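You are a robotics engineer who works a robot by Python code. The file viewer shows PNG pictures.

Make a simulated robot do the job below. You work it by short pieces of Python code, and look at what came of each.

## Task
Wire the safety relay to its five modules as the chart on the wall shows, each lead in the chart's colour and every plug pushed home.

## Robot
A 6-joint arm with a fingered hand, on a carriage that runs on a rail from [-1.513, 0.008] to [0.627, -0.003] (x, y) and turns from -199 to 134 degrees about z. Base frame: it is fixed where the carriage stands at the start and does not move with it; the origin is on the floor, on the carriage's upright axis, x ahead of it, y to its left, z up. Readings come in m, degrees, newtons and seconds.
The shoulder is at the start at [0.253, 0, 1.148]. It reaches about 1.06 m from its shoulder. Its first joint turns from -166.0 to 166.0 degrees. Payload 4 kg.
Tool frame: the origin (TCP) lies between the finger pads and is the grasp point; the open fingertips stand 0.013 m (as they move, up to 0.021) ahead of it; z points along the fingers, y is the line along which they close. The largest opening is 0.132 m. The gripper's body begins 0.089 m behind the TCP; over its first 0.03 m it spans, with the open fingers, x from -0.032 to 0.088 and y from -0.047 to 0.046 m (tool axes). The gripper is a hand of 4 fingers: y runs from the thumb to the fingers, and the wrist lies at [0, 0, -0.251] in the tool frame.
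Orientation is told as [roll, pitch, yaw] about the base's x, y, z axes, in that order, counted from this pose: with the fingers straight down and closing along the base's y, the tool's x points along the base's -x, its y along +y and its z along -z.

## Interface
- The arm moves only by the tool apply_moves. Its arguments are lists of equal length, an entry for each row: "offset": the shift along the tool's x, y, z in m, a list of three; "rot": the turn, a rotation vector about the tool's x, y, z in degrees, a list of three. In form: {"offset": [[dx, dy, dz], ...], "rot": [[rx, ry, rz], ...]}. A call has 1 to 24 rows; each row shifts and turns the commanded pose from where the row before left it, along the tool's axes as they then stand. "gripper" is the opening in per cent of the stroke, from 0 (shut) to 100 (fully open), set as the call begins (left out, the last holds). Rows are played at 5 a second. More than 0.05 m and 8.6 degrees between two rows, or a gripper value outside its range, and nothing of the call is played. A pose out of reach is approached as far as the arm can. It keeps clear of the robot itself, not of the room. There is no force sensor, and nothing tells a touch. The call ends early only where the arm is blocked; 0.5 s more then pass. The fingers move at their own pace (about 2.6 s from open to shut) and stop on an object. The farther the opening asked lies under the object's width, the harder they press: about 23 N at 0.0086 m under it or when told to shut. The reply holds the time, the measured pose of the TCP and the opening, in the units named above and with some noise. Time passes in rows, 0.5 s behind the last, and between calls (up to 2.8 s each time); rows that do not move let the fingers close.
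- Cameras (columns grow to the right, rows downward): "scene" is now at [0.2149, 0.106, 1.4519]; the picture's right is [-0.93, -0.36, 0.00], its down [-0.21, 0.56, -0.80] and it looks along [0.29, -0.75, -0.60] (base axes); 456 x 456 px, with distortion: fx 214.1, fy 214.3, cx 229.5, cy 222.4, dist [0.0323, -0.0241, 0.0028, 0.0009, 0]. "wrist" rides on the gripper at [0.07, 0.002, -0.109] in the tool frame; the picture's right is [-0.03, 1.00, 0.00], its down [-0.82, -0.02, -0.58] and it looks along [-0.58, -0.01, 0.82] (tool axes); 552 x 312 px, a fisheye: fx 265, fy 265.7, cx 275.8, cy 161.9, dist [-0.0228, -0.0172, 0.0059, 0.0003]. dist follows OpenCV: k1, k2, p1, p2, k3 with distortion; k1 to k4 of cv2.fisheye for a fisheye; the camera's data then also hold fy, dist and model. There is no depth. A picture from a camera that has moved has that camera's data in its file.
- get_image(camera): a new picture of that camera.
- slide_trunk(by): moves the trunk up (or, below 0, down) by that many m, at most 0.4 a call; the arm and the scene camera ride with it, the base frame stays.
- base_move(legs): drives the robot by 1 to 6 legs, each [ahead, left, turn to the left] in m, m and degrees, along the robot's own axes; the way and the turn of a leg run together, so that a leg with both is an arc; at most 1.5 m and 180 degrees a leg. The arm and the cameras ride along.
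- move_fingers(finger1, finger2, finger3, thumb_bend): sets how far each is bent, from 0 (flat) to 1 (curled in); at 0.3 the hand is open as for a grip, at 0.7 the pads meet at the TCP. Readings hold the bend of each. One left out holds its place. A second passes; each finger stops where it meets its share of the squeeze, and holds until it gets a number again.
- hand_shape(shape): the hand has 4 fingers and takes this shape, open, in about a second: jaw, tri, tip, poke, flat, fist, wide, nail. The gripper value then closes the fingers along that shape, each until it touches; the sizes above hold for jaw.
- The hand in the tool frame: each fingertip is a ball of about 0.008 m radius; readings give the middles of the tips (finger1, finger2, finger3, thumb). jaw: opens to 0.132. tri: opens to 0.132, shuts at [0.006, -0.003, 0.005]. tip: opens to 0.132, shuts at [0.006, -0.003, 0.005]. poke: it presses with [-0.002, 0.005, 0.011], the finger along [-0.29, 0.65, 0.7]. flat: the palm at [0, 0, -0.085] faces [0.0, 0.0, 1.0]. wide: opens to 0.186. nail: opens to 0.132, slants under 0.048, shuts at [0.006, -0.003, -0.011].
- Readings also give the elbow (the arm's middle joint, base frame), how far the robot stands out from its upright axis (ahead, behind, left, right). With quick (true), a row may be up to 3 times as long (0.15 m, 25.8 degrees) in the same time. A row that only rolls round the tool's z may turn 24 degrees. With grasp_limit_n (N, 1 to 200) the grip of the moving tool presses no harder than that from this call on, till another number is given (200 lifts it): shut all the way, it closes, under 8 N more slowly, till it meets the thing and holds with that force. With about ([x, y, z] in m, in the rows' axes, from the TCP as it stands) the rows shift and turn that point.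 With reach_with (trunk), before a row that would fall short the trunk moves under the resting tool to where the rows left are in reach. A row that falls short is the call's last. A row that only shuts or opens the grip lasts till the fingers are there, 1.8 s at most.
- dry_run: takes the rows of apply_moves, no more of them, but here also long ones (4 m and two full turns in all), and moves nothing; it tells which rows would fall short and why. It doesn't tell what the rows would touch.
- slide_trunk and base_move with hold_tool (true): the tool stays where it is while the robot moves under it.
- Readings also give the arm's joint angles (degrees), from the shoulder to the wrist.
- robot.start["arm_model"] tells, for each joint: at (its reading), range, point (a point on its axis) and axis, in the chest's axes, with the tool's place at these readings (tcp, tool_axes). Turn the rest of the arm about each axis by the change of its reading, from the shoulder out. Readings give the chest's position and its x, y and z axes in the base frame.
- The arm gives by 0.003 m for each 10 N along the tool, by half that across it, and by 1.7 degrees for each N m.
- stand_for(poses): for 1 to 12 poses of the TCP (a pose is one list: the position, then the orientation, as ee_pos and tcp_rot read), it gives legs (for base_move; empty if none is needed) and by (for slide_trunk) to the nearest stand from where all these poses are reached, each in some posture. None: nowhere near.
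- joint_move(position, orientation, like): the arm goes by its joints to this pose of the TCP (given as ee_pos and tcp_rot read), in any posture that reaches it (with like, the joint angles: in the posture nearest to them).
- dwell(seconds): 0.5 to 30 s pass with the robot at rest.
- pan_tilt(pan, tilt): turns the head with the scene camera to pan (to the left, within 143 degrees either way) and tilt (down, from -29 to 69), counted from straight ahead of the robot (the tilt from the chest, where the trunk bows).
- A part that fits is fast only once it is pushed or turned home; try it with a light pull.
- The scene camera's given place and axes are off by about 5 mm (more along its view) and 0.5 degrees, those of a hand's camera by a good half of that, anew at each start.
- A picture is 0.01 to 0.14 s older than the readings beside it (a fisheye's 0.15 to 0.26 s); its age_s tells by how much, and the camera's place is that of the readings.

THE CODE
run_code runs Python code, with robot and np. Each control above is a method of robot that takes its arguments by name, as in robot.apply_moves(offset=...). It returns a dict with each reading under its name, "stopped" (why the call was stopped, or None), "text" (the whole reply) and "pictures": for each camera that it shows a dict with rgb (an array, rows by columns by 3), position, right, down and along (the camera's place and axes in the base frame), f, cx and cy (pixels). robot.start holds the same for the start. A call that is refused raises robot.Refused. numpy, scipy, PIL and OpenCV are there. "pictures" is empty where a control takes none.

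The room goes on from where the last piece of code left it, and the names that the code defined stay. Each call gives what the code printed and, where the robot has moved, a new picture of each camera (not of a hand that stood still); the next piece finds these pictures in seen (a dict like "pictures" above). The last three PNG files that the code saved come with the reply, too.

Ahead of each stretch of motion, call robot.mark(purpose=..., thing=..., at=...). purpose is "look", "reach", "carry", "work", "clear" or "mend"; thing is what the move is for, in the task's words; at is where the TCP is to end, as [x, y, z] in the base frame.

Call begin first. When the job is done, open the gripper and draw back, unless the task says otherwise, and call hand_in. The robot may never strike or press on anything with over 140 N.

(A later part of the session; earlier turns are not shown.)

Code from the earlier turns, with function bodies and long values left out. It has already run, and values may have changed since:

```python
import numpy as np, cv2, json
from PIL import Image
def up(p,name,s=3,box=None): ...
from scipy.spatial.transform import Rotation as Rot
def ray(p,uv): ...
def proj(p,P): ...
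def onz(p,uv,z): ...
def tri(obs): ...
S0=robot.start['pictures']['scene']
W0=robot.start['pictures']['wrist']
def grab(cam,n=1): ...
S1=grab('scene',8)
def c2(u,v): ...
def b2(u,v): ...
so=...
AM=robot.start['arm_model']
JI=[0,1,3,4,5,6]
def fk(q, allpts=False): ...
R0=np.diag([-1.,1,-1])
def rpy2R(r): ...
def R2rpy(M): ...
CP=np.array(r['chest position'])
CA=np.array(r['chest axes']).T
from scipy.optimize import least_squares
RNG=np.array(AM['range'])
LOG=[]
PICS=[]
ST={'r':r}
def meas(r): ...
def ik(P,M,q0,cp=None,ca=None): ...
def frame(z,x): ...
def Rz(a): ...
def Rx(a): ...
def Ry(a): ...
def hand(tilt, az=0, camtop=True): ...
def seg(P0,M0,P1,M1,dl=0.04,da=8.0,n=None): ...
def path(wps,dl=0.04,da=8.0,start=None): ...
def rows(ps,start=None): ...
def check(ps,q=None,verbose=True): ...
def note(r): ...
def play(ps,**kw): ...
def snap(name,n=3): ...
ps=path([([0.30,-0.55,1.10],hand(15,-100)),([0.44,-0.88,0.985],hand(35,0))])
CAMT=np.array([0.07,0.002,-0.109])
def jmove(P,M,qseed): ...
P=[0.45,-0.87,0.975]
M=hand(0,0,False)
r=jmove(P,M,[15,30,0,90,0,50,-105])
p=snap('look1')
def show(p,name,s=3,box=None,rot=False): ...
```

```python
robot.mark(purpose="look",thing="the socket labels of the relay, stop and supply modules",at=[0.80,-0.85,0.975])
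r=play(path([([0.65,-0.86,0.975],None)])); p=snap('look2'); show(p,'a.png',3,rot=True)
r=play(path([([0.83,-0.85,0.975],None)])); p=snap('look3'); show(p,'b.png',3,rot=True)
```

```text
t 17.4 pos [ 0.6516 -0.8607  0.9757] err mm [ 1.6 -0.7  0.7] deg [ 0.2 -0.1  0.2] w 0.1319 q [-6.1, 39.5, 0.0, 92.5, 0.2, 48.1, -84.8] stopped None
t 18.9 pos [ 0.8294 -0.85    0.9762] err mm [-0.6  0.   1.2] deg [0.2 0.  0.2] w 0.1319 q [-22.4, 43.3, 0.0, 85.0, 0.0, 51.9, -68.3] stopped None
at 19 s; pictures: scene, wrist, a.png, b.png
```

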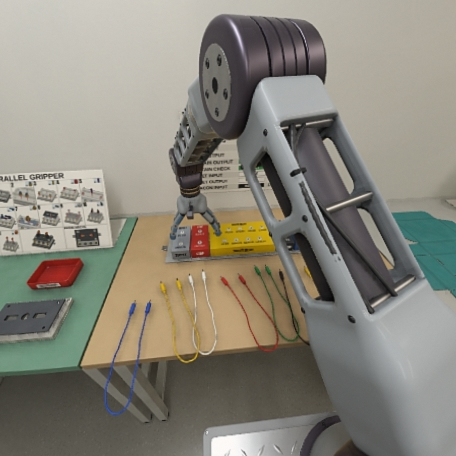

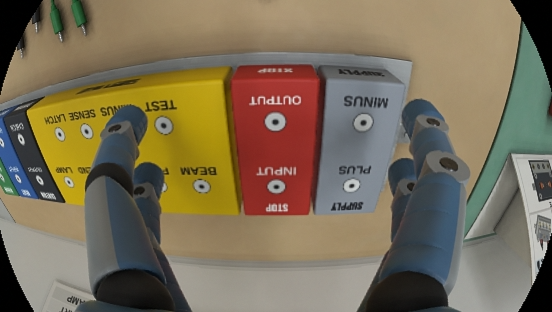

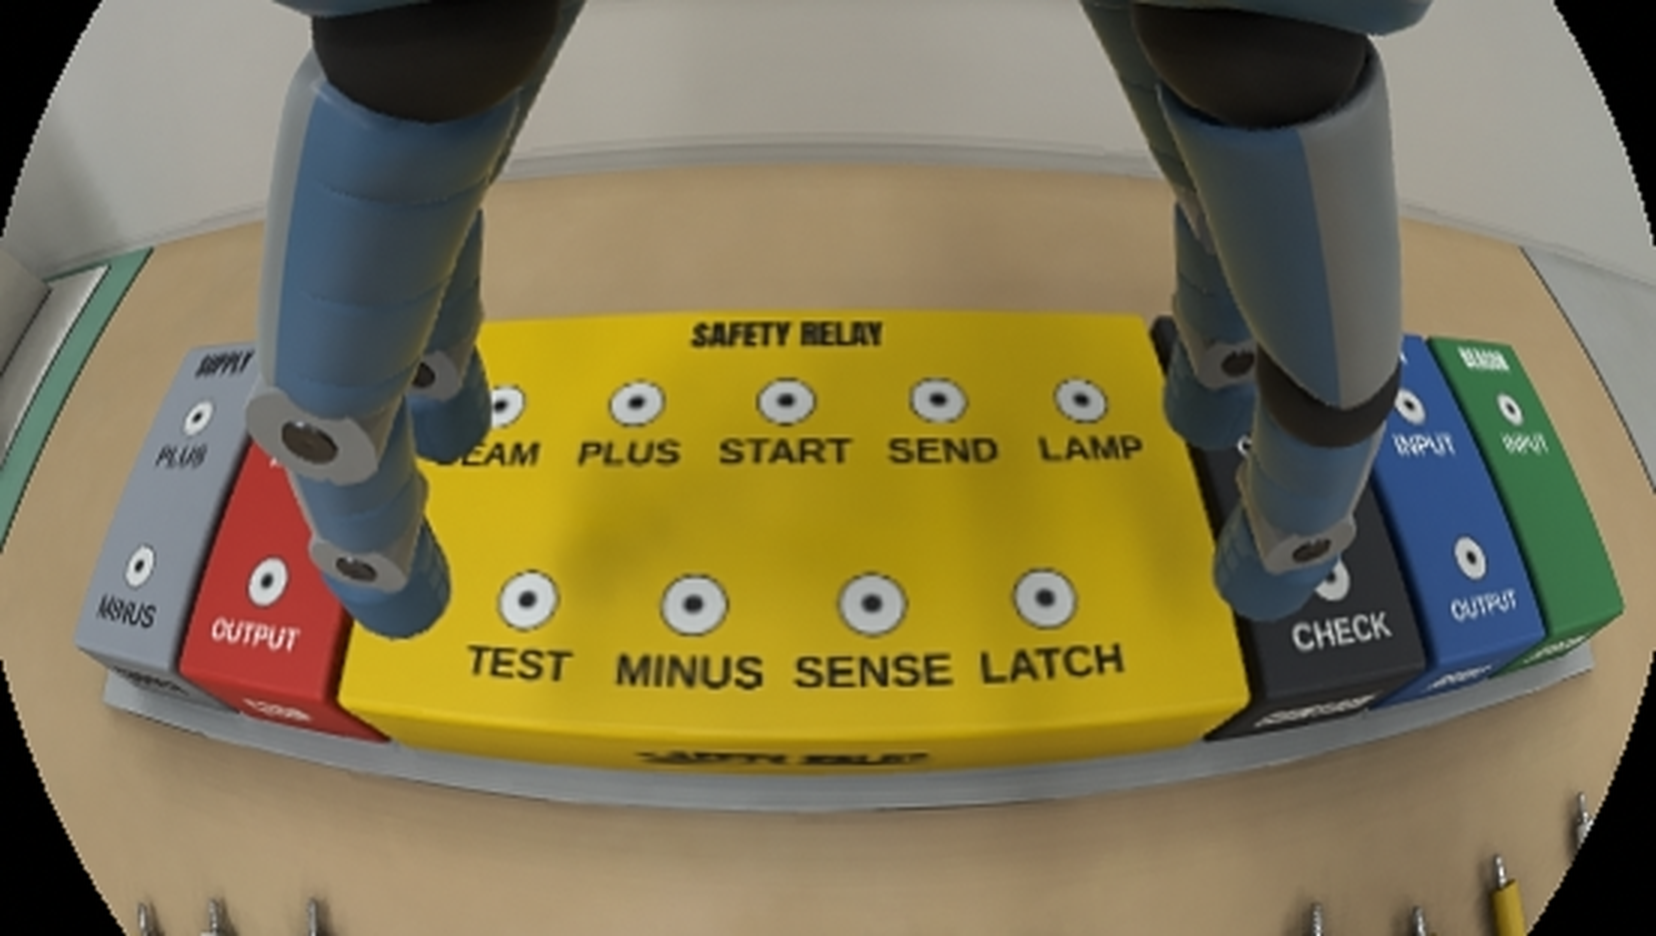

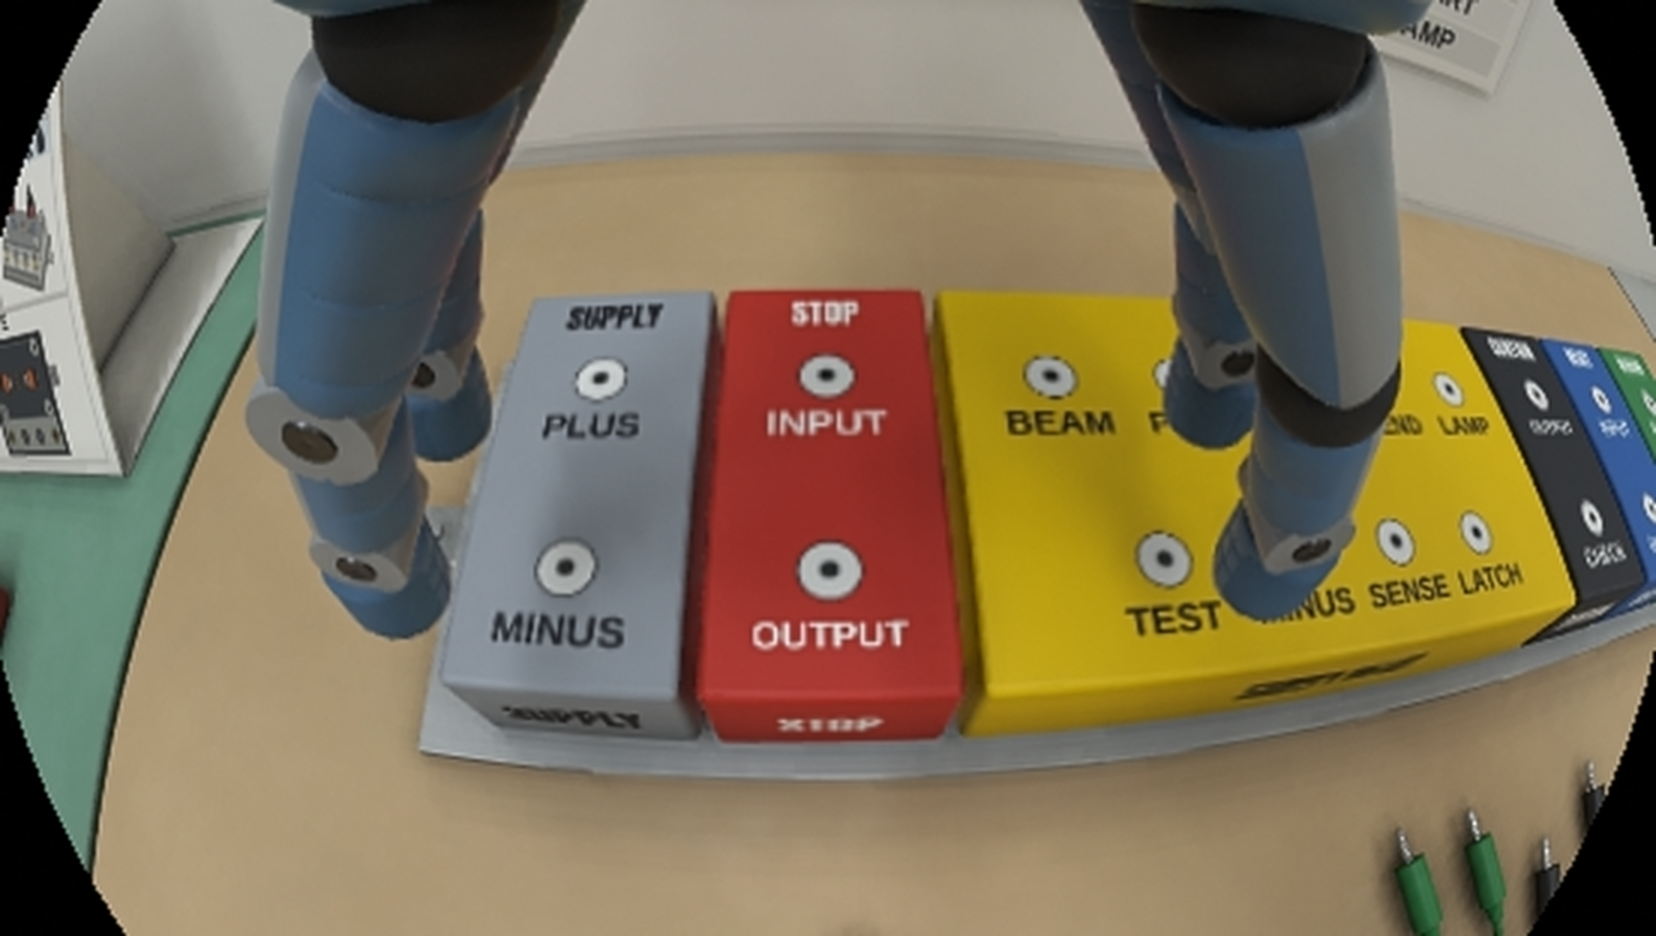

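```python
from scipy import ndimage as ndi
def sample(p,uv):
    im=p['rgb'].astype(np.float32)
    return np.stack([ndi.map_coordinates(im[...,c],[uv[:,1],uv[:,0]],order=3,mode='nearest') for c in range(3)],1)
def ortho(p,c,half=(0.02,0.02),res=0.00025):
    # top view, x grows to the left, y grows downward (as seen from the robot)
    xs=c[0]+half[0]-np.arange(int(2*half[0]/res))*res; ys=c[1]-half[1]+np.arange(int(2*half[1]/res))*res
    X,Y=np.meshgrid(xs,ys); Pw=np.stack([X.ravel(),Y.ravel(),np.full(X.size,c[2])],1)
    uv=proj(p,Pw).astype(np.float32)
    im=cv2.remap(p['rgb'],uv[:,0].reshape(X.shape),uv[:,1].reshape(X.shape),cv2.INTER_CUBIC)
    return im,X,Y
def ring(p,c,rs=0.016):
    im,X,Y=ortho(p,c,(rs,rs),0.0002); g=im.min(2).astype(float)
    th=(np.percentile(g,97)+np.median(g))/2
    m=ndi.binary_fill_holes(g>th); lab,n=ndi.label(m)
    best=None
    for i in range(1,n+1):
        mm=lab==i; a=mm.sum()*0.0002**2; rad=np.sqrt(a/np.pi)
        if 0.006<rad<0.010:
            cx,cy=X[mm].mean(),Y[mm].mean(); d=np.hypot(X[mm]-cx,Y[mm]-cy).max()
            if d<rad*1.22: best=(np.array([cx,cy,c[2]]),rad)
    if best is None: return None
    cc,rad=best; mm=np.hypot(X-cc[0],Y-cc[1])<0.0048; w=np.clip(np.percentile(g,95)-g-15,0,None)*mm
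    hole=np.array([(X*w).sum()/w.sum(),(Y*w).sum()/w.sum(),c[2]])
    return cc,rad,hole
SO={k:onz(S1,[b2(*v)],0.895)[0] for k,v in so.items()}
OBS={}
for k,c in SO.items():
    for i,p in enumerate(PICS):
        uv=proj(p,c)[0]
        if not(10<uv[0]<540 and 5<uv[1]<305): continue
        z=ring(p,c)
        if z is not None:
            print(k,i,z[0],round(z[1]*2000,1),((z[2]-z[0])*1000).round(2)); OBS.setdefault(k,[]).append((i,proj(p,z[0])[0]))
for k,o in OBS.items():
    if len(o)>1: print(k,tri([(PICS[i],uv) for i,uv in o]))
for p in PICS:
    print(p['M'].T@(p['position']-p['P']), p['M'].T@p['right'],p['M'].T@p['along'])
```

```text
supB 1 [ 0.9031 -0.9433  0.895 ] 15.1 [ 0.58 -0.3   0.  ]
supB 2 [ 0.9004 -0.94    0.895 ] 15.2 [ 0.07 -0.28  0.  ]
supF 1 [ 0.9037 -0.8756  0.895 ] 15.5 [ 0.53 -0.15  0.  ]
supF 2 [ 0.9012 -0.8727  0.895 ] 15.3 [ 0.03 -0.45  0.  ]
stopB 0 [ 0.84   -0.9428  0.895 ] 15.0 [ 1.85 -0.52  0.  ]
stopB 2 [ 0.828  -0.9389  0.895 ] 16.2 [ 0.02 -0.31  0.  ]
stopF 1 [ 0.8302 -0.8749  0.895 ] 16.5 [ 0.38 -0.2   0.  ]
stopF 2 [ 0.8288 -0.872   0.895 ] 16.2 [ 0.05 -0.29  0.  ]
rB1 0 [ 0.7671 -0.9419  0.895 ] 16.1 [ 0.72 -0.22  0.  ]
rB1 2 [ 0.7561 -0.9379  0.895 ] 16.0 [-0.11 -0.27  0.  ]
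rB2 0 [ 0.7195 -0.9412  0.895 ] 16.0 [ 0.55 -0.44  0.  ]
rB2 1 [ 0.7097 -0.941   0.895 ] 16.2 [ 0.03 -0.23  0.  ]
rB3 0 [ 0.672  -0.9407  0.895 ] 15.3 [ 0.5  -0.17  0.  ]
rB3 1 [ 0.663  -0.9403  0.895 ] 16.1 [ 0.01 -0.29  0.  ]
rB4 1 [ 0.6165 -0.9397  0.895 ] 16.0 [-0.08 -0.41  0.  ]
rB5 1 [ 0.5702 -0.9393  0.895 ] 16.0 [-0.14 -0.15  0.  ]
rB5 2 [ 0.5723 -0.9353  0.895 ] 15.7 [-0.41 -0.28  0.  ]
rF1 0 [ 0.7441 -0.8737  0.895 ] 16.1 [ 0.43 -0.16  0.  ]
rF1 1 [ 0.7337 -0.8739  0.895 ] 16.3 [ 0.05 -0.14  0.  ]
rF1 2 [ 0.7337 -0.8709  0.895 ] 16.0 [-0.11 -0.17  0.  ]
rF2 0 [ 0.6965 -0.8732  0.895 ] 16.3 [ 0.53 -0.2   0.  ]
rF2 1 [ 0.6868 -0.8734  0.895 ] 16.2 [ 0.17 -0.29  0.  ]
rF3 0 [ 0.649  -0.8727  0.895 ] 16.1 [ 0.54 -0.2   0.  ]
rF3 1 [ 0.6402 -0.873   0.895 ] 16.2 [ 0.07 -0.25  0.  ]
rF3 2 [ 0.6416 -0.8696  0.895 ] 15.6 [-0.31 -0.28  0.  ]
rF4 0 [ 0.6019 -0.8722  0.895 ] 15.9 [ 0.29 -0.14  0.  ]
rF4 1 [ 0.5937 -0.8725  0.895 ] 16.1 [ 0.02 -0.16  0.  ]
rF4 2 [ 0.5958 -0.8692  0.895 ] 15.7 [-0.33 -0.09  0.  ]
curB 0 [ 0.505  -0.9384  0.895 ] 16.4 [ 0.09 -0.13  0.  ]
curB 2 [ 0.5014 -0.9347  0.895 ] 15.5 [-0.37  0.25  0.  ]
curF 0 [ 0.5056 -0.871   0.895 ] 16.5 [ 0.14 -0.21  0.  ]
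curF 2 [ 0.502  -0.8686  0.895 ] 15.4 [-0.44  0.5   0.  ]
resB 0 [ 0.4324 -0.9374  0.895 ] 16.3 [-0.01 -0.09  0.  ]
resB 1 [ 0.4269 -0.9371  0.895 ] 14.7 [-0.23 -0.54  0.  ]
resB 2 [ 0.4307 -0.9337  0.895 ] 15.4 [-0.68  0.24  0.  ]
resF 0 [ 0.4331 -0.8704  0.895 ] 16.3 [-0.05 -0.03  0.  ]
resF 1 [ 0.4276 -0.8709  0.895 ] 16.0 [-0.49 -0.1   0.  ]
beaB 0 [ 0.3604 -0.9363  0.895 ] 16.0 [-0.09 -0.22  0.  ]
beaB 1 [ 0.3562 -0.9364  0.895 ] 15.5 [-0.7  -0.26  0.  ]
supB (array([ 0.9006, -0.9409,  0.8959]), [array([-0.2, -1. ]), array([0.2, 1.3])])
supF (array([ 0.9012, -0.8736,  0.8962]), [array([-0.1, -1.2]), array([0.2, 1.6])])
stopB (array([ 0.8283, -0.9372,  0.8996]), [array([-0.1, -1.1]), array([0.2, 1.8])])
stopF (array([ 0.8289, -0.8731,  0.8958]), [array([-0.1, -1.4]), array([0.2, 1.7])])
rB1 (array([ 0.7576, -0.9363,  0.8996]), [array([-0.1, -1.3]), array([0.2, 1.8])])
rB2 (array([ 0.7073, -0.9346,  0.9034]), [array([-0.1, -0.2]), array([0.1, 0.3])])
rB3 (array([ 0.6626, -0.9345,  0.9028]), [array([-0.1, -0.3]), array([0.1, 0.3])])
rB5 (array([ 0.5703, -0.9377,  0.8945]), [array([-0.1, -1.6]), array([0. , 1.3])])
rF1 (array([ 0.7342, -0.8711,  0.8991]), [array([-1.2, -1. ]), array([ 2.7, -1.1]), array([-1.2,  2.5])])
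rF2 (array([ 0.6853, -0.8697,  0.9035]), [array([-0. , -0.1]), array([0.1, 0.2])])
rF3 (array([ 0.6426, -0.8701,  0.8989]), [array([-1.3, -1.2]), array([ 2.8, -1.4]), array([-1.2,  2.3])])
rF4 (array([ 0.5972, -0.8697,  0.8989]), [array([-1.2, -1.2]), array([ 2.5, -1.5]), array([-1.1,  2.1])])
curB (array([ 0.504 , -0.9347,  0.8974]), [array([-0.1, -1.7]), array([0. , 1.1])])
curF (array([ 0.5048, -0.869 ,  0.8971]), [array([-0.1, -1.6]), array([0.1, 1. ])])
resB (array([ 0.4324, -0.934 ,  0.8978]), [array([-0.5, -1.3]), array([ 0.9, -0.7]), array([-0.4,  1.2])])
resF (array([ 0.4337, -0.8686,  0.9001]), [array([0. , 0.1]), array([-0. , -0.1])])
beaB (array([ 0.3624, -0.9334,  0.899 ]), [array([ 0. , -0.1]), array([-0.,  0.])])
[ 0.0711  0.003  -0.1084] [-0.0246  0.9997 -0.002 ] [-0.5771 -0.0124  0.8166]
[ 0.0717  0.0018 -0.1085] [-0.024   0.9997 -0.0017] [-0.5773 -0.0124  0.8165]
[ 0.0718  0.0029 -0.1075] [-0.0269  0.9997  0.0021] [-0.5773 -0.0171  0.8164]
at 19 s; pictures: none, as the robot has not moved
```

```python
for i in range(4):
    rr=robot.get_image(camera='wrist'); q=rr['pictures']['wrist']
    print(rr.get('time'),rr.get('ee_pos'),rr.get('tcp_rot'),q['position'],q['right'],q['along'],q['age_s'],ring(q,SO['stopF'])[0])
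print(rr['text'])
print(PICS[2]['position'],PICS[2]['right'],PICS[2]['along'])
```

```text
None None None [ 0.8321 -0.7786  1.0839] [ 0.9998 -0.0234 -0.0022] [-0.0151 -0.5745 -0.8184] 0.23 [ 0.8288 -0.872   0.895 ]
None None None [ 0.8321 -0.7786  1.0839] [ 0.9998 -0.0234 -0.0022] [-0.0151 -0.5745 -0.8184] 0.23 [ 0.8288 -0.872   0.895 ]
None None None [ 0.8321 -0.7786  1.0839] [ 0.9998 -0.0234 -0.0022] [-0.0151 -0.5745 -0.8184] 0.23 [ 0.8288 -0.872   0.895 ]
None None None [ 0.8321 -0.7786  1.0839] [ 0.9998 -0.0234 -0.0022] [-0.0151 -0.5745 -0.8184] 0.23 [ 0.8288 -0.872   0.895 ]
taken
[ 0.8321 -0.7786  1.0839] [ 0.9998 -0.0234 -0.0022] [-0.0151 -0.5745 -0.8184]
at 19 s; pictures: none, as the robot has not moved
```

```python
r=robot.dwell(seconds=0.5); note(r)
p=snap('look3b'); print(p['position'],p['right'],p['along'],ring(p,SO['stopF'])[0])
print(p['M'].T@(p['position']-p['P']), p['M'].T@p['right'],p['M'].T@p['along'])
P,M=fk(r['joint angles']); CP=np.array(r['chest position']); CA=np.array(r['chest axes']).T; print(CP+CA@P,R2rpy(CA@M),r['tcp_rot'],CP)
for k,c in SO.items():
    uv=proj(p,c)[0]
    if not(10<uv[0]<540 and 5<uv[1]<305): continue
    z=ring(p,c)
    if z is not None: print(k,z[0])
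```

```text
t 19.4 pos [ 0.829  -0.85    0.9762] err mm [-1.   0.   1.2] deg [ 0.2 -0.1  0.3] w 0.1319 q [-22.3, 43.2, 0.0, 85.1, 0.2, 51.8, -68.6] stopped None
[ 0.831  -0.7794  1.0847] [ 0.9998 -0.022   0.0018] [-0.0112 -0.5741 -0.8187] [ 0.8219 -0.8737  0.895 ]
[ 0.071   0.0026 -0.1082] [-0.0272  0.9997 -0.0002] [-0.5769 -0.0156  0.8167]
[ 0.8295 -0.8493  0.9772] [  0.1062   0.1519 -89.7206] [0.1, 0.2, -89.7] [ 0.5916 -0.2562  1.1485]
supB [ 0.8939 -0.9419  0.895 ]
supF [ 0.8944 -0.8744  0.895 ]
stopB [ 0.8215 -0.9409  0.895 ]
stopF [ 0.8219 -0.8737  0.895 ]
rB1 [ 0.7496 -0.9399  0.895 ]
rF1 [ 0.7269 -0.8726  0.895 ]
rF3 [ 0.6349 -0.8716  0.895 ]
rF4 [ 0.5891 -0.8712  0.895 ]
at 19 s; pictures: scene, wrist
```

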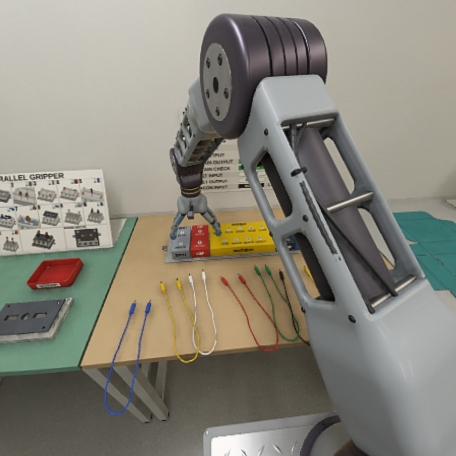

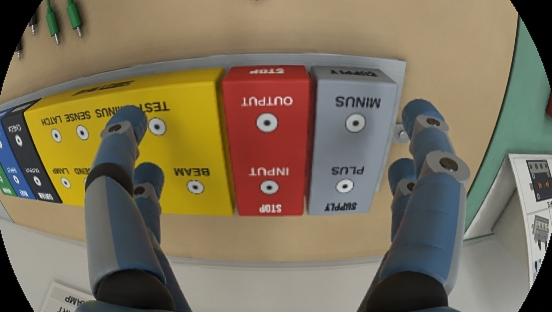

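```python
robot.mark(purpose="reach",thing="the red lead's plug",at=[0.75,-0.72,0.865])
r=robot.hand_shape(shape='tip'); note(r); print(r['bend'],r['fingertips'])
p=snap('tipopen'); show(p,'a.png',2,rot=True)
s=grab('scene',2); up(s,'b.png',8,(150,150,250,260))
```

```text
t 20.3 pos [ 0.8289 -0.85    0.9762] err mm [-1.1  0.   1.2] deg [ 0.2 -0.1  0.3] w 0.1319 q [-22.3, 43.2, 0.0, 85.1, 0.2, 51.8, -68.6] stopped None
[0.3, 0.3, 0.3, 0.3] [[0.0177, 0.0741, 0.0054], [-0.0181, 0.074, 0.0052], [-0.0182, -0.0743, 0.0049], [0.0181, -0.0743, 0.0052]]
at 20 s; pictures: scene, wrist, a.png, b.png
```

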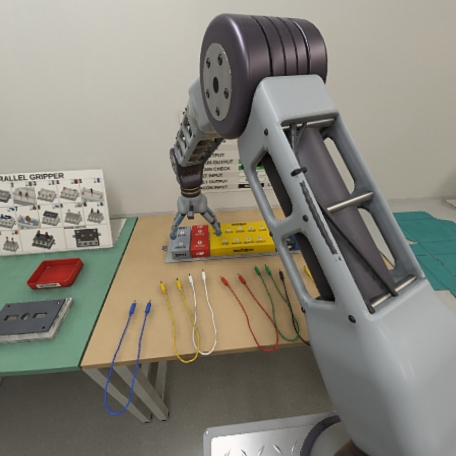

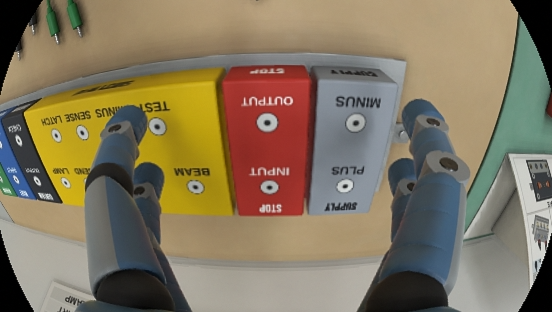

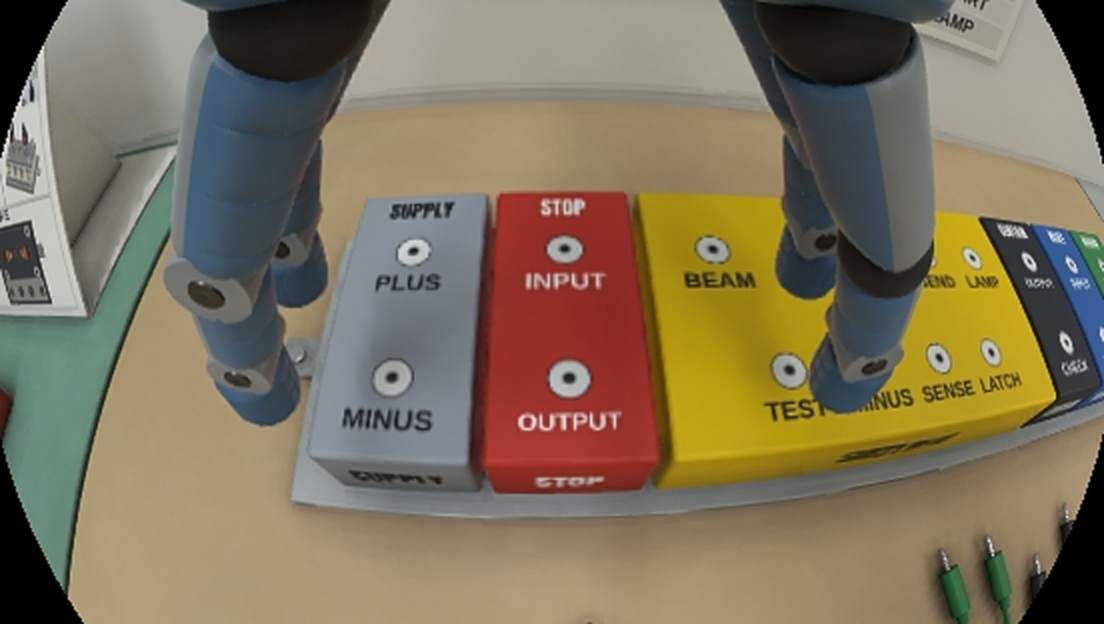

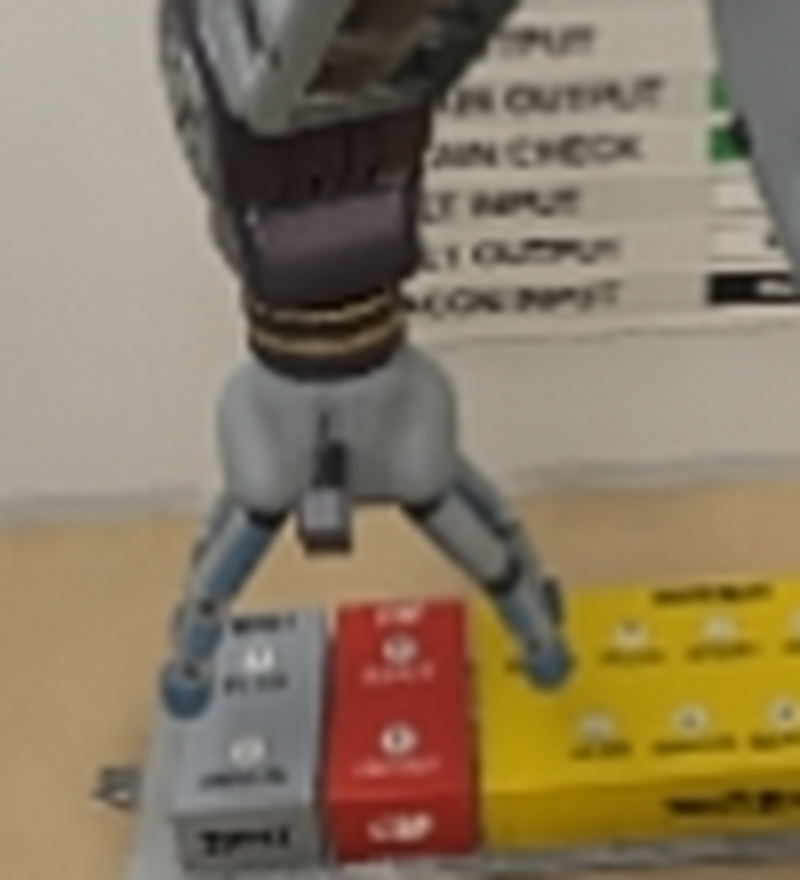

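```python
def hold(ps,n=2): return ps+[ps[-1]]*n
robot.mark(purpose="reach",thing="the red lead's plug",at=[0.745,-0.71,0.93])
r=play(hold(path([([0.745,-0.71,0.93],hand(0,10,False),0.025)]),3),gripper=24); print(r['bend'],r['fingertips'])
p=snap('hover_red'); show(p,'a.png',3,rot=True)
s=grab('scene',2); up(s,'b.png',8,(180,170,290,330))
```

```text
t 22.7 pos [ 0.7439 -0.7099  0.9301] err mm [-1.1  0.1  0.1] deg [-0.02  0.1  -0.1 ] w 0.0303 q [-19.1, 31.6, 0.0, 118.4, 0.0, 29.9, -81.3] stopped None
[0.64, 0.64, 0.64, 0.6] [[0.0186, 0.018, 0.0044], [-0.0179, 0.0182, 0.0035], [-0.0176, -0.0181, 0.0036], [0.0187, -0.0226, 0.0038]]
at 23 s; pictures: scene, wrist, a.png, b.png
```

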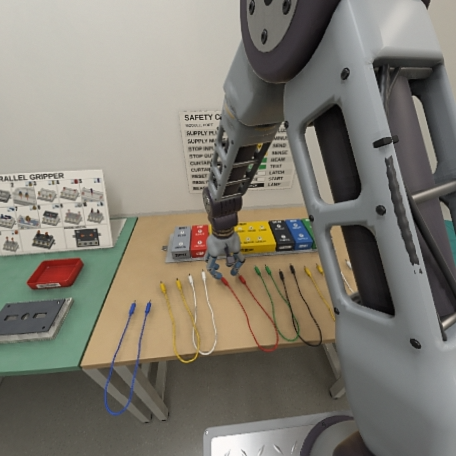

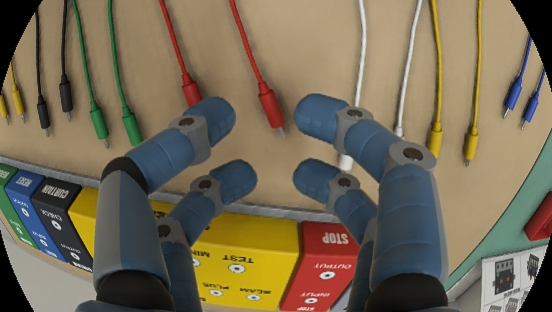

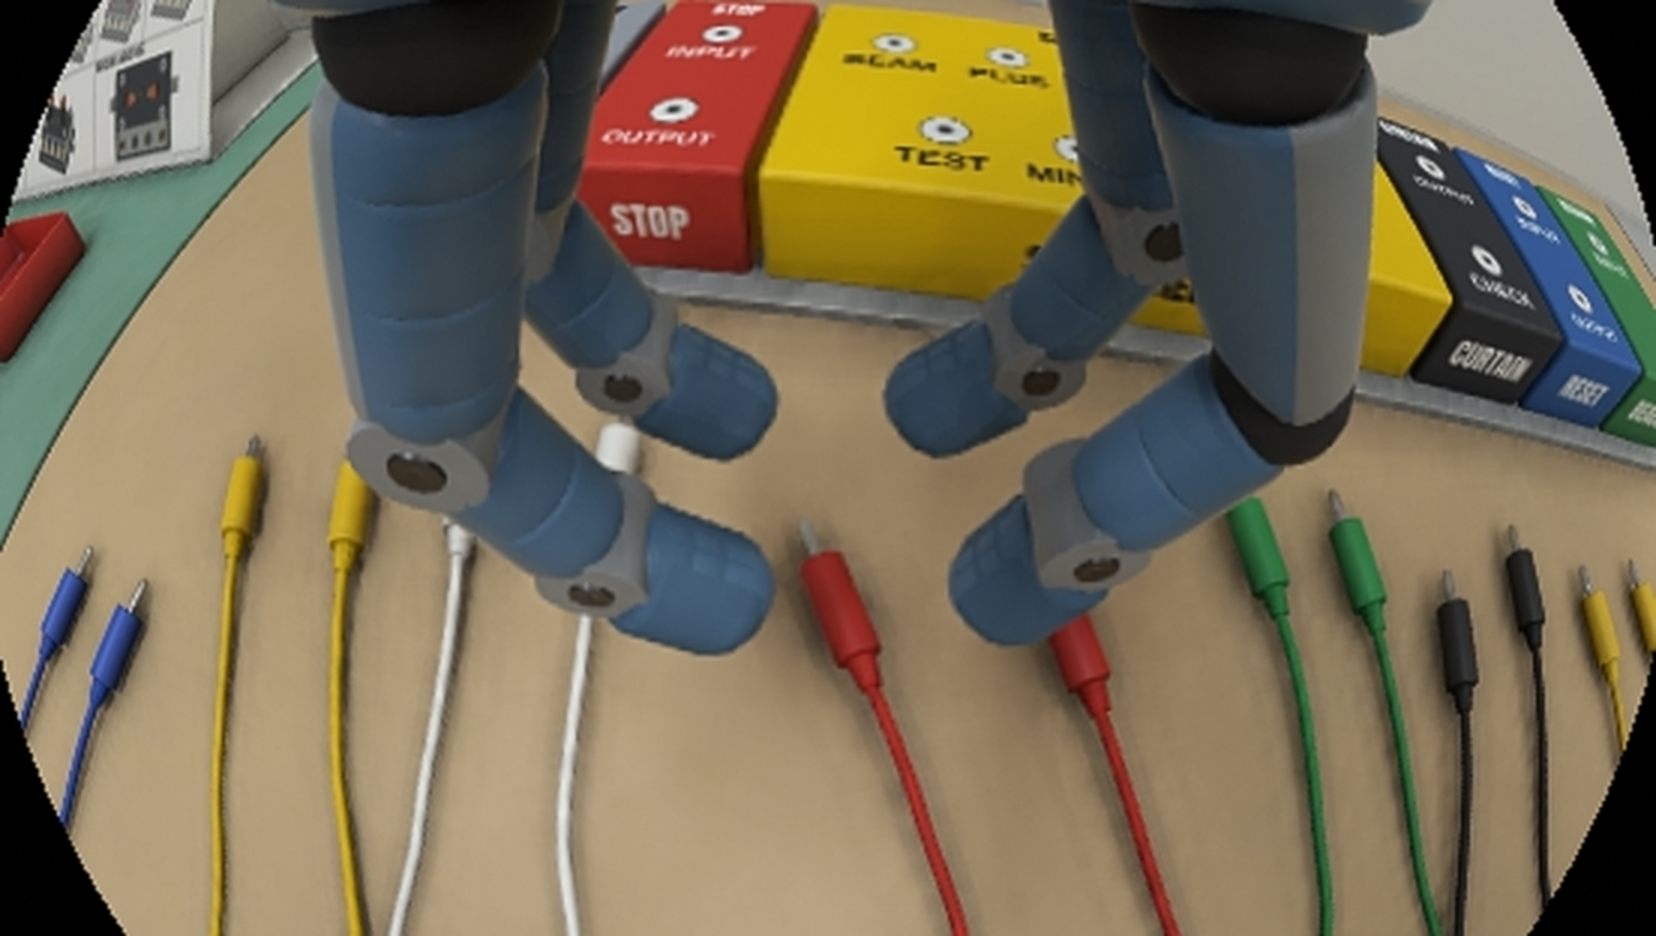

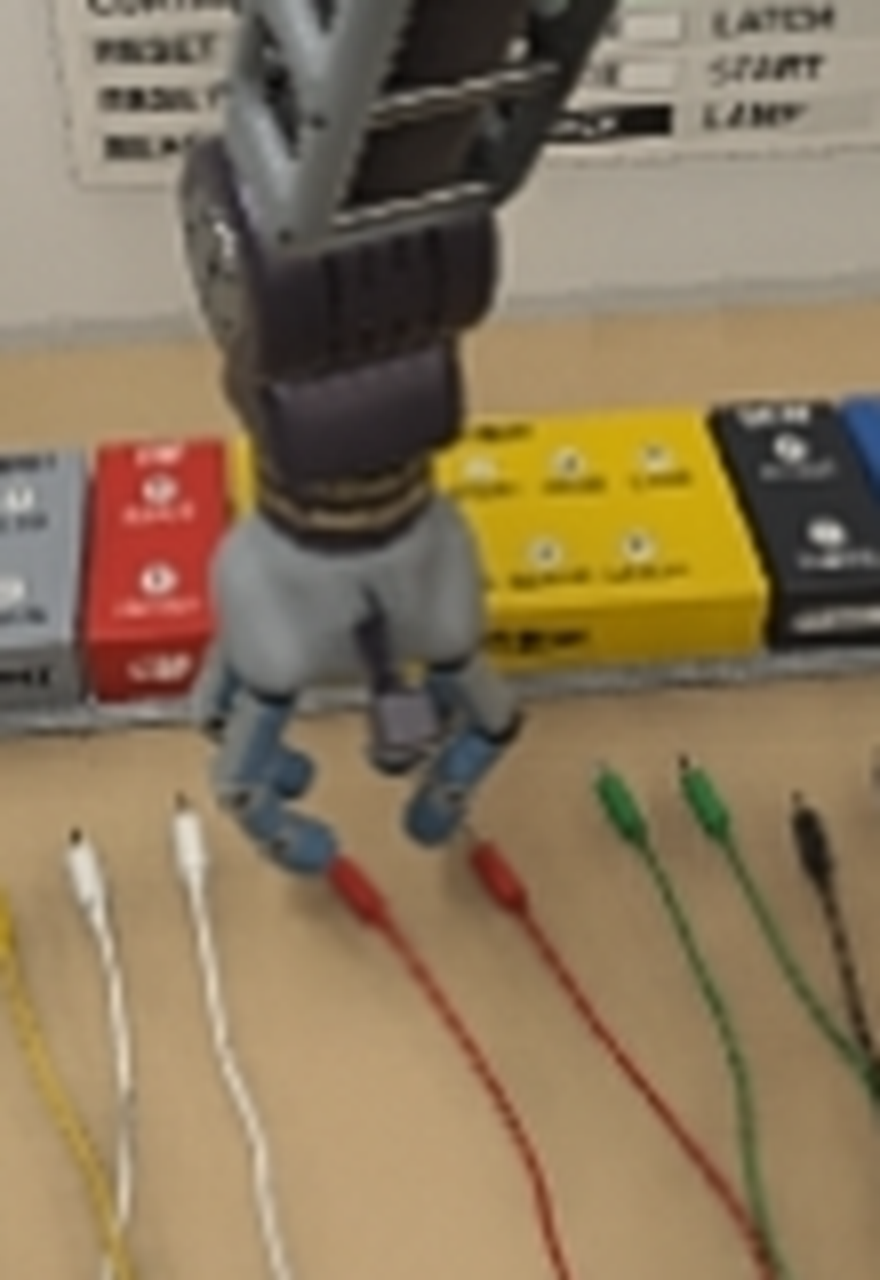

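```python
def rr3(u,v,s=3): return (552-u/s-.5,312-v/s-.5)   # from a rotated, enlarged picture
def toolcam(p):
    q=dict(p); M=p['M']; q['position']=M.T@(p['position']-p['P'])
    for k in('right','down','along'): q[k]=M.T@p[k]
    return q
def onx(q,uv,x):
    d=ray(q,uv); t=(x-q['position'][0])/d[:,0]; return q['position']+d*t[:,None]
p=PICS[-1]; q=toolcam(p)
print('f1 pip,dip',onx(q,[rr3(417,470),rr3(590,594)],0.0275),'thumb dip',onx(q,[rr3(1096,568)],0.0275))
print('f2 dip',onx(q,[rr3(622,386)],-0.009),'f3 dip,pip',onx(q,[rr3(1040,381),rr3(1165,242)],-0.009))
q0=toolcam(PICS[3]); print('open f1',onx(q0,[rr3(310,440),rr3(356,567)],0.0275))
im=cv2.resize(p['rgb'],None,fx=6,fy=6,interpolation=cv2.INTER_CUBIC)
for t in p['tips']:
    uv=proj(q,t)[0]; d=np.linalg.norm(t-q['position']); cv2.circle(im,tuple(((uv+.5)*6).astype(int)),int(0.008/d*265*6),(255,255,0),1)
Image.fromarray(im[60*6:230*6,150*6:400*6]).rotate(180).save('a.png')
im,X,Y=ortho(p,[0.75,-0.72,0.853],(0.04,0.04),0.0001); Image.fromarray(im).save('b.png')
print(tri([(p,rr3(1333,492)),(PICS[3],(20-.0,57-.0))]))
show(PICS[3],'c.png',8,(0,0,110,80))
```

```text
f1 pip,dip [[ 0.0275  0.0435 -0.0484]
 [ 0.0275  0.0318 -0.0198]] thumb dip [[ 0.0275 -0.0321 -0.0235]]
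f2 dip [[-0.009   0.0325 -0.0171]] f3 dip,pip [[-0.009  -0.0328 -0.0162]
 [-0.009  -0.0452 -0.0455]]
open f1 [[ 0.0275  0.0567 -0.0505]
 [ 0.0275  0.0672 -0.0207]]
(array([ 0.6048, -0.7629,  0.9026]), [array([-16.9,  18.9]), array([ 14.3, -16.5])])
at 23 s; pictures: a.png, b.png, c.png
```

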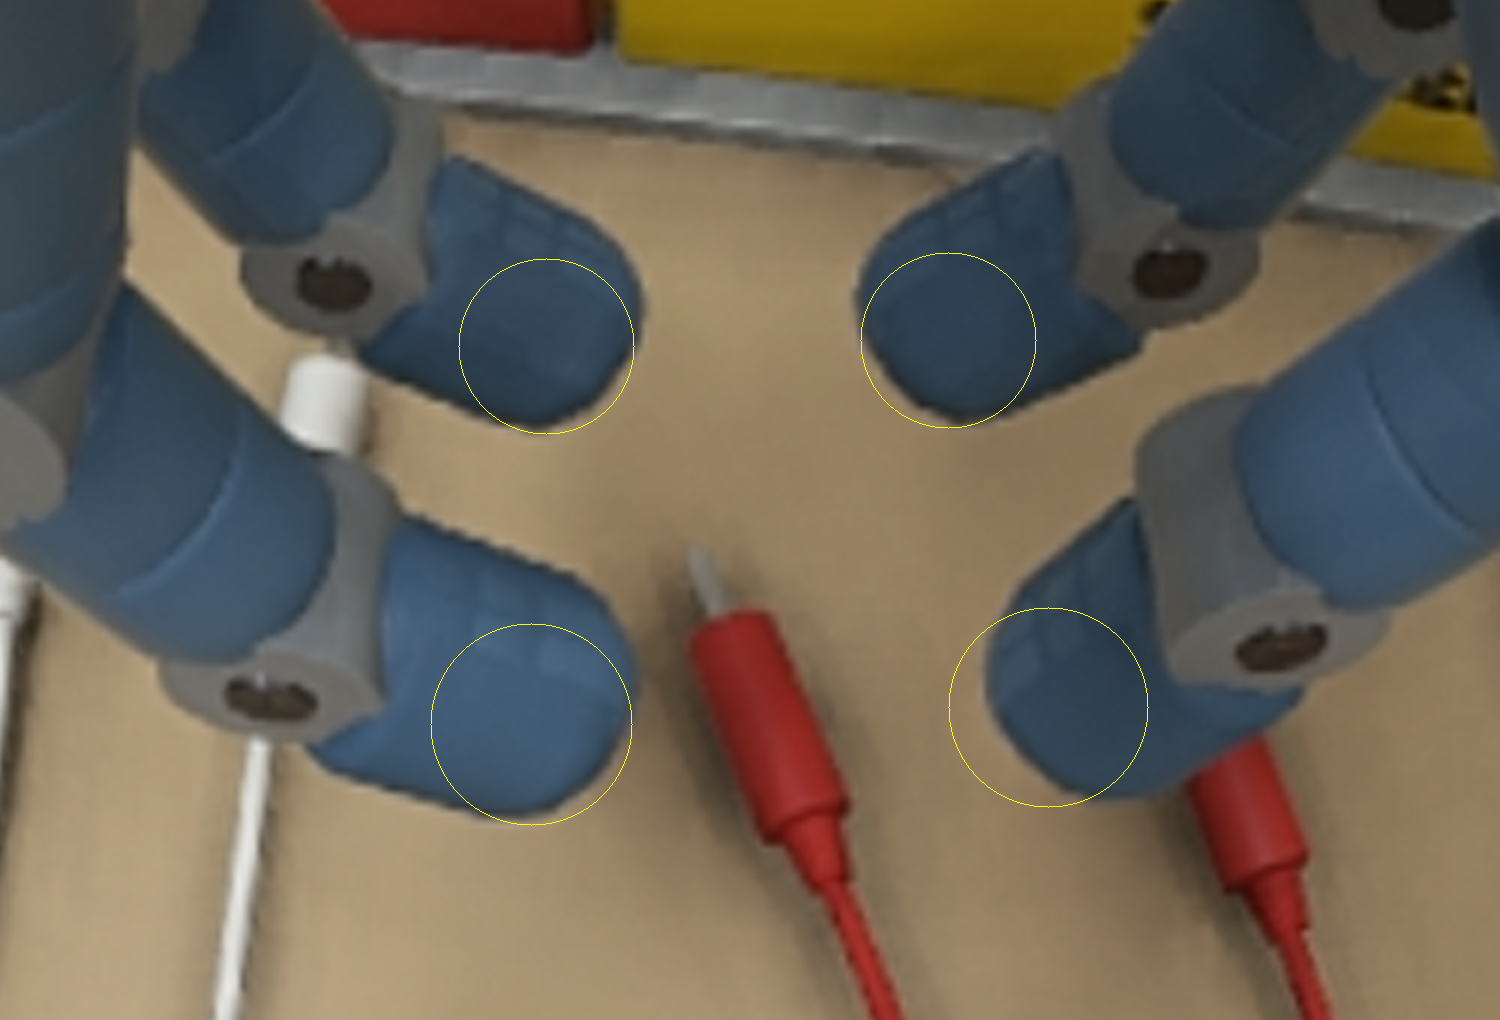

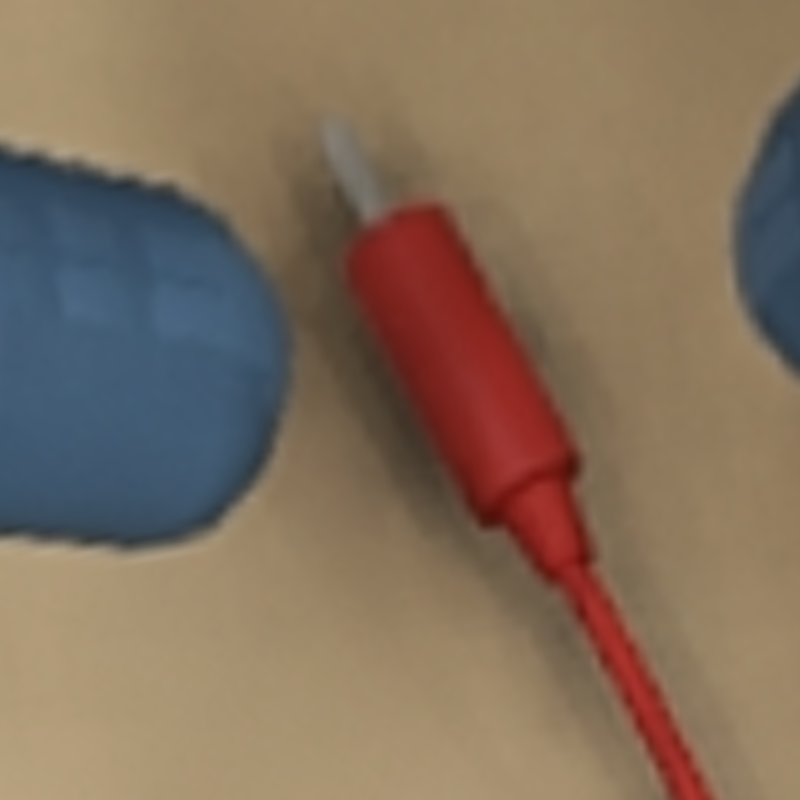

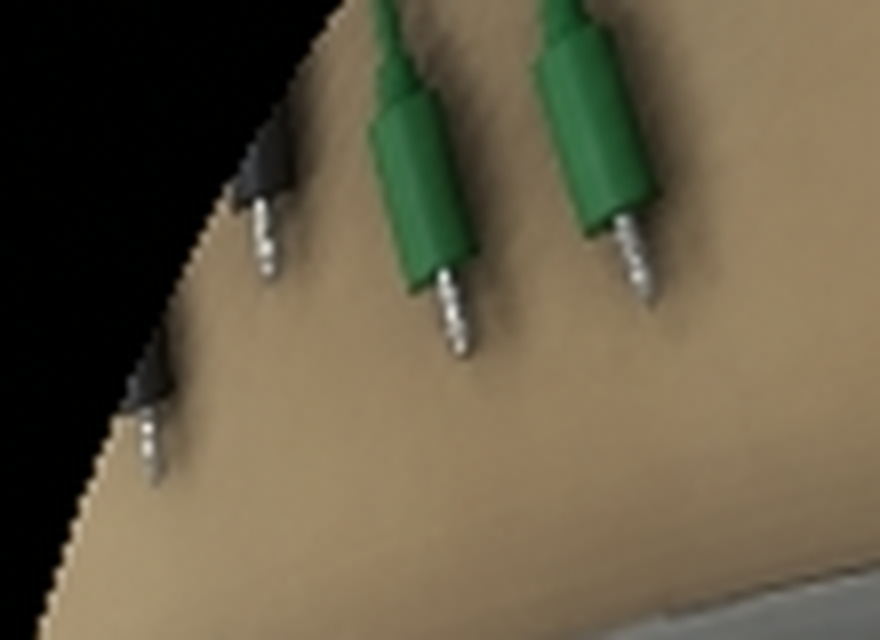

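```python
def campose(p): return np.array(p['position']),np.stack([p['right'],p['down'],p['along']],1)
def withpose(p,pos,R):
    q=dict(p); q['position']=pos; q['right'],q['down'],q['along']=R.T; return q
def orthon(R):
    u,s,v=np.linalg.svd(R); return u@v
def findrings(p,S,zz=None):
    out={}
    for k,c in S.items():
        if (c-p['position'])@p['along']<0.02: continue
        uv=proj(p,c)[0]
        if not(10<uv[0]<540 and 5<uv[1]<305): continue
        z=ring(p,c)
        if z is not None: out[k]=proj(p,z[0])[0]
    return out
SO1={k:v+np.array([-0.004,0.003,0]) for k,v in SO.items()}
use=[0,1,2,3,5]
RO={i:findrings(PICS[i],SO1) for i in use}
for i in use: print(i,list(RO[i]))
keys=list(SO)
extra={'g1Ltip':{3:(650/8-.5,303/8-.5),5:rr3(1,1)},'g1Rtip':{3:(463/8-.5,355/8-.5),5:rr3(1333,491)},'kLtip':{3:(269/8-.5,280/8-.5),5:rr3(1448,570)},'kRtip':{3:(156/8-.5,484/8-.5),5:rr3(1511,526)}}
del extra['g1Ltip']
ek=list(extra)
def ba(x,ret=False):
    S={k:np.r_[x[2*i:2*i+2],x[36]] for i,k in enumerate(keys)}
    n=37; E={k:np.r_[x[n+2*i:n+2*i+2],x[n+2*len(ek)]] for i,k in enumerate(ek)}; n+=2*len(ek)+1
    res=[];C={}
    for j,i in enumerate(use):
        d=x[n+6*j:n+6*j+6]; pos,R=campose(PICS[i]); q=withpose(PICS[i],pos+d[:3],Rot.from_rotvec(d[3:]).as_matrix()@orthon(R)); C[i]=(q,d)
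        for k,uv in RO[i].items(): res+=list((proj(q,S[k])[0]-uv)/0.2)
        for k in ek:
            if i in extra[k]: res+=list((proj(q,E[k])[0]-extra[k][i])/0.5)
        res+=list(d[:3]/(0.01 if i in(1,2) else 0.0007))+list(d[3:]/np.radians(1 if i in (1,2) else 0.3))
    return (S,E,C) if ret else np.array(res)
x0=np.r_[np.concatenate([SO1[k][:2] for k in keys]),0.895,[0.595,-0.78,0.55,-0.756,0.503,-0.778],0.853,np.zeros(6*len(use))]
s=least_squares(ba,x0,loss='soft_l1',x_scale=0.001); S,E,C=ba(s.x,True)
print(np.sqrt(np.mean(s.fun**2)))
for k in S: print(k,S[k])
print(E)
for i in C: print(i,(C[i][1][:3]*1000).round(1),np.degrees(C[i][1][3:]).round(2))
```

```text
0 ['rB1', 'rB2', 'rB3', 'rF1', 'rF2', 'rF3', 'rF4', 'curB', 'curF', 'resB', 'resF', 'beaB']
1 ['supB', 'supF', 'stopF', 'rB2', 'rB3', 'rB4', 'rB5', 'rF1', 'rF2', 'rF3', 'rF4', 'resB', 'resF', 'beaB']
2 ['supB', 'supF', 'stopB', 'stopF', 'rB1', 'rB5', 'rF1', 'rF3', 'rF4', 'curB', 'curF', 'resB']
3 ['supB', 'supF', 'stopB', 'stopF', 'rB1', 'rB5', 'rF1', 'rF3', 'rF4', 'curB', 'curF', 'resB']
5 ['stopB', 'stopF', 'rB1', 'rB2', 'rF1', 'curB', 'curF', 'resB', 'resF', 'beaB']
0.2999326085580215
supB [ 0.8901 -0.9353  0.9026]
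supF [ 0.8907 -0.8706  0.9026]
stopB [ 0.8206 -0.9346  0.9026]
stopF [ 0.8211 -0.8702  0.9026]
rB1 [ 0.7509 -0.9341  0.9026]
rB2 [ 0.7061 -0.9338  0.9026]
rB3 [ 0.6614 -0.9333  0.9026]
rB4 [ 0.6167 -0.9328  0.9026]
rB5 [ 0.5721 -0.9326  0.9026]
rF1 [ 0.7291 -0.8694  0.9026]
rF2 [ 0.6843 -0.869   0.9026]
rF3 [ 0.6396 -0.8686  0.9026]
rF4 [ 0.5949 -0.8683  0.9026]
curB [ 0.5025 -0.932   0.9026]
curF [ 0.503  -0.8676  0.9026]
resB [ 0.4331 -0.9313  0.9026]
resF [ 0.4337 -0.867   0.9026]
beaB [ 0.364  -0.9306  0.9026]
{'g1Rtip': array([ 0.5917, -0.7766,  0.8588]), 'kLtip': array([ 0.5461, -0.751 ,  0.8588]), 'kRtip': array([ 0.5013, -0.7724,  0.8588])}
0 [-0.   0.  -0.3] [0.08 0.16 0.13]
1 [0. 1. 0.] [-0.01  0.35 -0.04]
2 [-7.  -1.6  0.9] [0.03 0.31 0.08]
3 [-0.1 -0.1  0. ] [-0.02  0.34 -0.  ]
5 [0.1 0.1 0.3] [-0.12  0.31  0.  ]
at 23 s; pictures: none, as the robot has not moved
```

```python
UV={'supB':(0,0),'stopB':(70,0),'rB1':(140,0),'rB2':(185,0),'rB3':(230,0),'rB4':(275,0),'rB5':(320,0),'curB':(390,0),'resB':(460,0),'beaB':(530,0),
    'supF':(0,65),'stopF':(70,65),'rF1':(162.5,65),'rF2':(207.5,65),'rF3':(252.5,65),'rF4':(297.5,65),'curF':(390,65),'resF':(460,65)}
def board(b):
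    c,s_=np.cos(b[3]),np.sin(b[3])
    return {k:np.array([b[0]+(-(u-265)*c-v*s_)/1000,b[1]+(-(u-265)*s_+v*c)/1000,b[2]]) for k,(u,v) in UV.items()}
def ba2(x,ret=False):
    S=board(x[:4]); n=4; E={k:np.r_[x[n+2*i:n+2*i+2],x[n+2*len(ek)]] for i,k in enumerate(ek)}; n+=2*len(ek)+1
    res=[];C={}
    for j,i in enumerate(use):
        d=x[n+6*j:n+6*j+6]; pos,R=campose(PICS[i]); q=withpose(PICS[i],pos+d[:3],Rot.from_rotvec(d[3:]).as_matrix()@orthon(R)); C[i]=(q,d)
        for k,uv in RO[i].items(): res+=list((proj(q,S[k])[0]-uv)/0.2)
        for k in ek:
            if i in extra[k]: res+=list((proj(q,E[k])[0]-extra[k][i])/0.5)
        res+=list(d[:3]/(0.01 if i in(1,2) else 0.0007))+list(d[3:]/np.radians(1 if i in (1,2) else 0.3))
    return (S,E,C) if ret else np.array(res)
s=least_squares(ba2,np.r_[0.627,-0.933,0.902,0,[0.595,-0.78,0.55,-0.756,0.503,-0.778],0.853,np.zeros(6*len(use))],loss='soft_l1',x_scale=0.001)
SK,E,C=ba2(s.x,True); BRD=s.x[:4].copy(); print(BRD,np.sqrt(np.mean(s.fun**2)),E)
for i in C: print(i,(C[i][1][:3]*1000).round(1),np.degrees(C[i][1][3:]).round(2))
ZA=0.857
q=C[5][0]; o=lambda u,v: proj(PICS[5],[0.79-u*1e-4,-0.76+v*1e-4,0.853])[0]
T,B=onz(q,[o(330,115),o(570,575)],ZA); a=(T-B)/np.linalg.norm(T-B); print(T,B,a,np.linalg.norm(T-B))
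def grasp_pose(T,a,z,s=0.018,xp=-0.018):
    a=np.array([a[0],a[1],0.]); a/=np.linalg.norm(a); M=frame([0,0,-1],-a)
    G=T-a*(0.014+s); P=G-M[:,0]*xp; P[2]=z; return P,M
P,M=grasp_pose(T,a,0.885); print(P)
robot.mark(purpose="reach",thing="the red lead's plug",at=[P[0],P[1],0.86])
r=robot.hand_shape(shape='nail'); note(r); print(r['bend'],r['fingertips'])
```

```text
[ 0.6262 -0.9346  0.9015 -0.0075] 0.406901604587664 {'g1Rtip': array([ 0.5908, -0.7772,  0.8572]), 'kLtip': array([ 0.5448, -0.7515,  0.8572]), 'kRtip': array([ 0.4997, -0.773 ,  0.8572])}
0 [-1.3 -0.1  0.1] [-0.03  0.3   0.11]
1 [-0.1  0.9 -0.1] [-0.13  0.4  -0.02]
2 [-6.4 -1.7  0.6] [-0.07  0.31  0.13]
3 [ 0.5 -0.3 -0.1] [-0.09  0.33  0.05]
5 [ 0.3  0.4 -0. ] [-0.1   0.34  0.01]
[ 0.7557 -0.7462  0.857 ] [ 0.7322 -0.7012  0.857 ] [ 0.4629 -0.8864  0.    ] 0.050768833772124614
[ 0.7326 -0.7019  0.885 ]
t 23.6 pos [ 0.7439 -0.71    0.9302] err mm [-1.1  0.   0.2] deg [-0.02  0.1  -0.1 ] w 0.1238 q [-19.1, 31.6, 0.0, 118.4, 0.0, 29.9, -81.3] stopped None
[0.3, 0.31, 0.31, 0.33] [[0.0178, 0.0732, 0.005], [-0.0182, 0.0715, 0.0047], [-0.0184, -0.0714, 0.0054], [0.0173, -0.0735, 0.0066]]
at 24 s; pictures: scene, wrist
```

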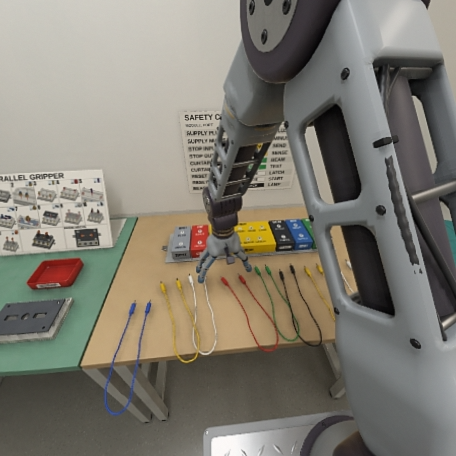

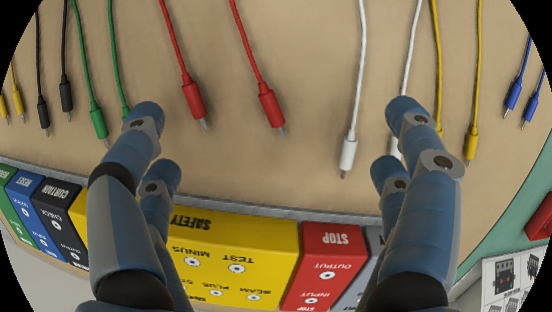

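```python
r=play(hold(path([(P,M,0.005)]),5),gripper=18); print(r['bend'],r['fingertips'])
p=snap('pre_red1'); show(p,'a.png',5,(140,50,412,260),rot=True)
```

```text
t 26.7 pos [ 0.7329 -0.7009  0.8856] err mm [0.3 1.  0.6] deg [ 0.13 -0.04  0.03] w 0.0225 q [-18.0, 36.3, 0.0, 120.5, 0.2, 23.3, -100.3] stopped None
[0.68, 0.69, 0.69, 0.53] [[0.018, 0.0198, -0.0108], [-0.0182, 0.02, -0.0112], [-0.0186, -0.0192, -0.0113], [0.0183, -0.0201, -0.0099]]
at 27 s; pictures: scene, wrist, a.png
```

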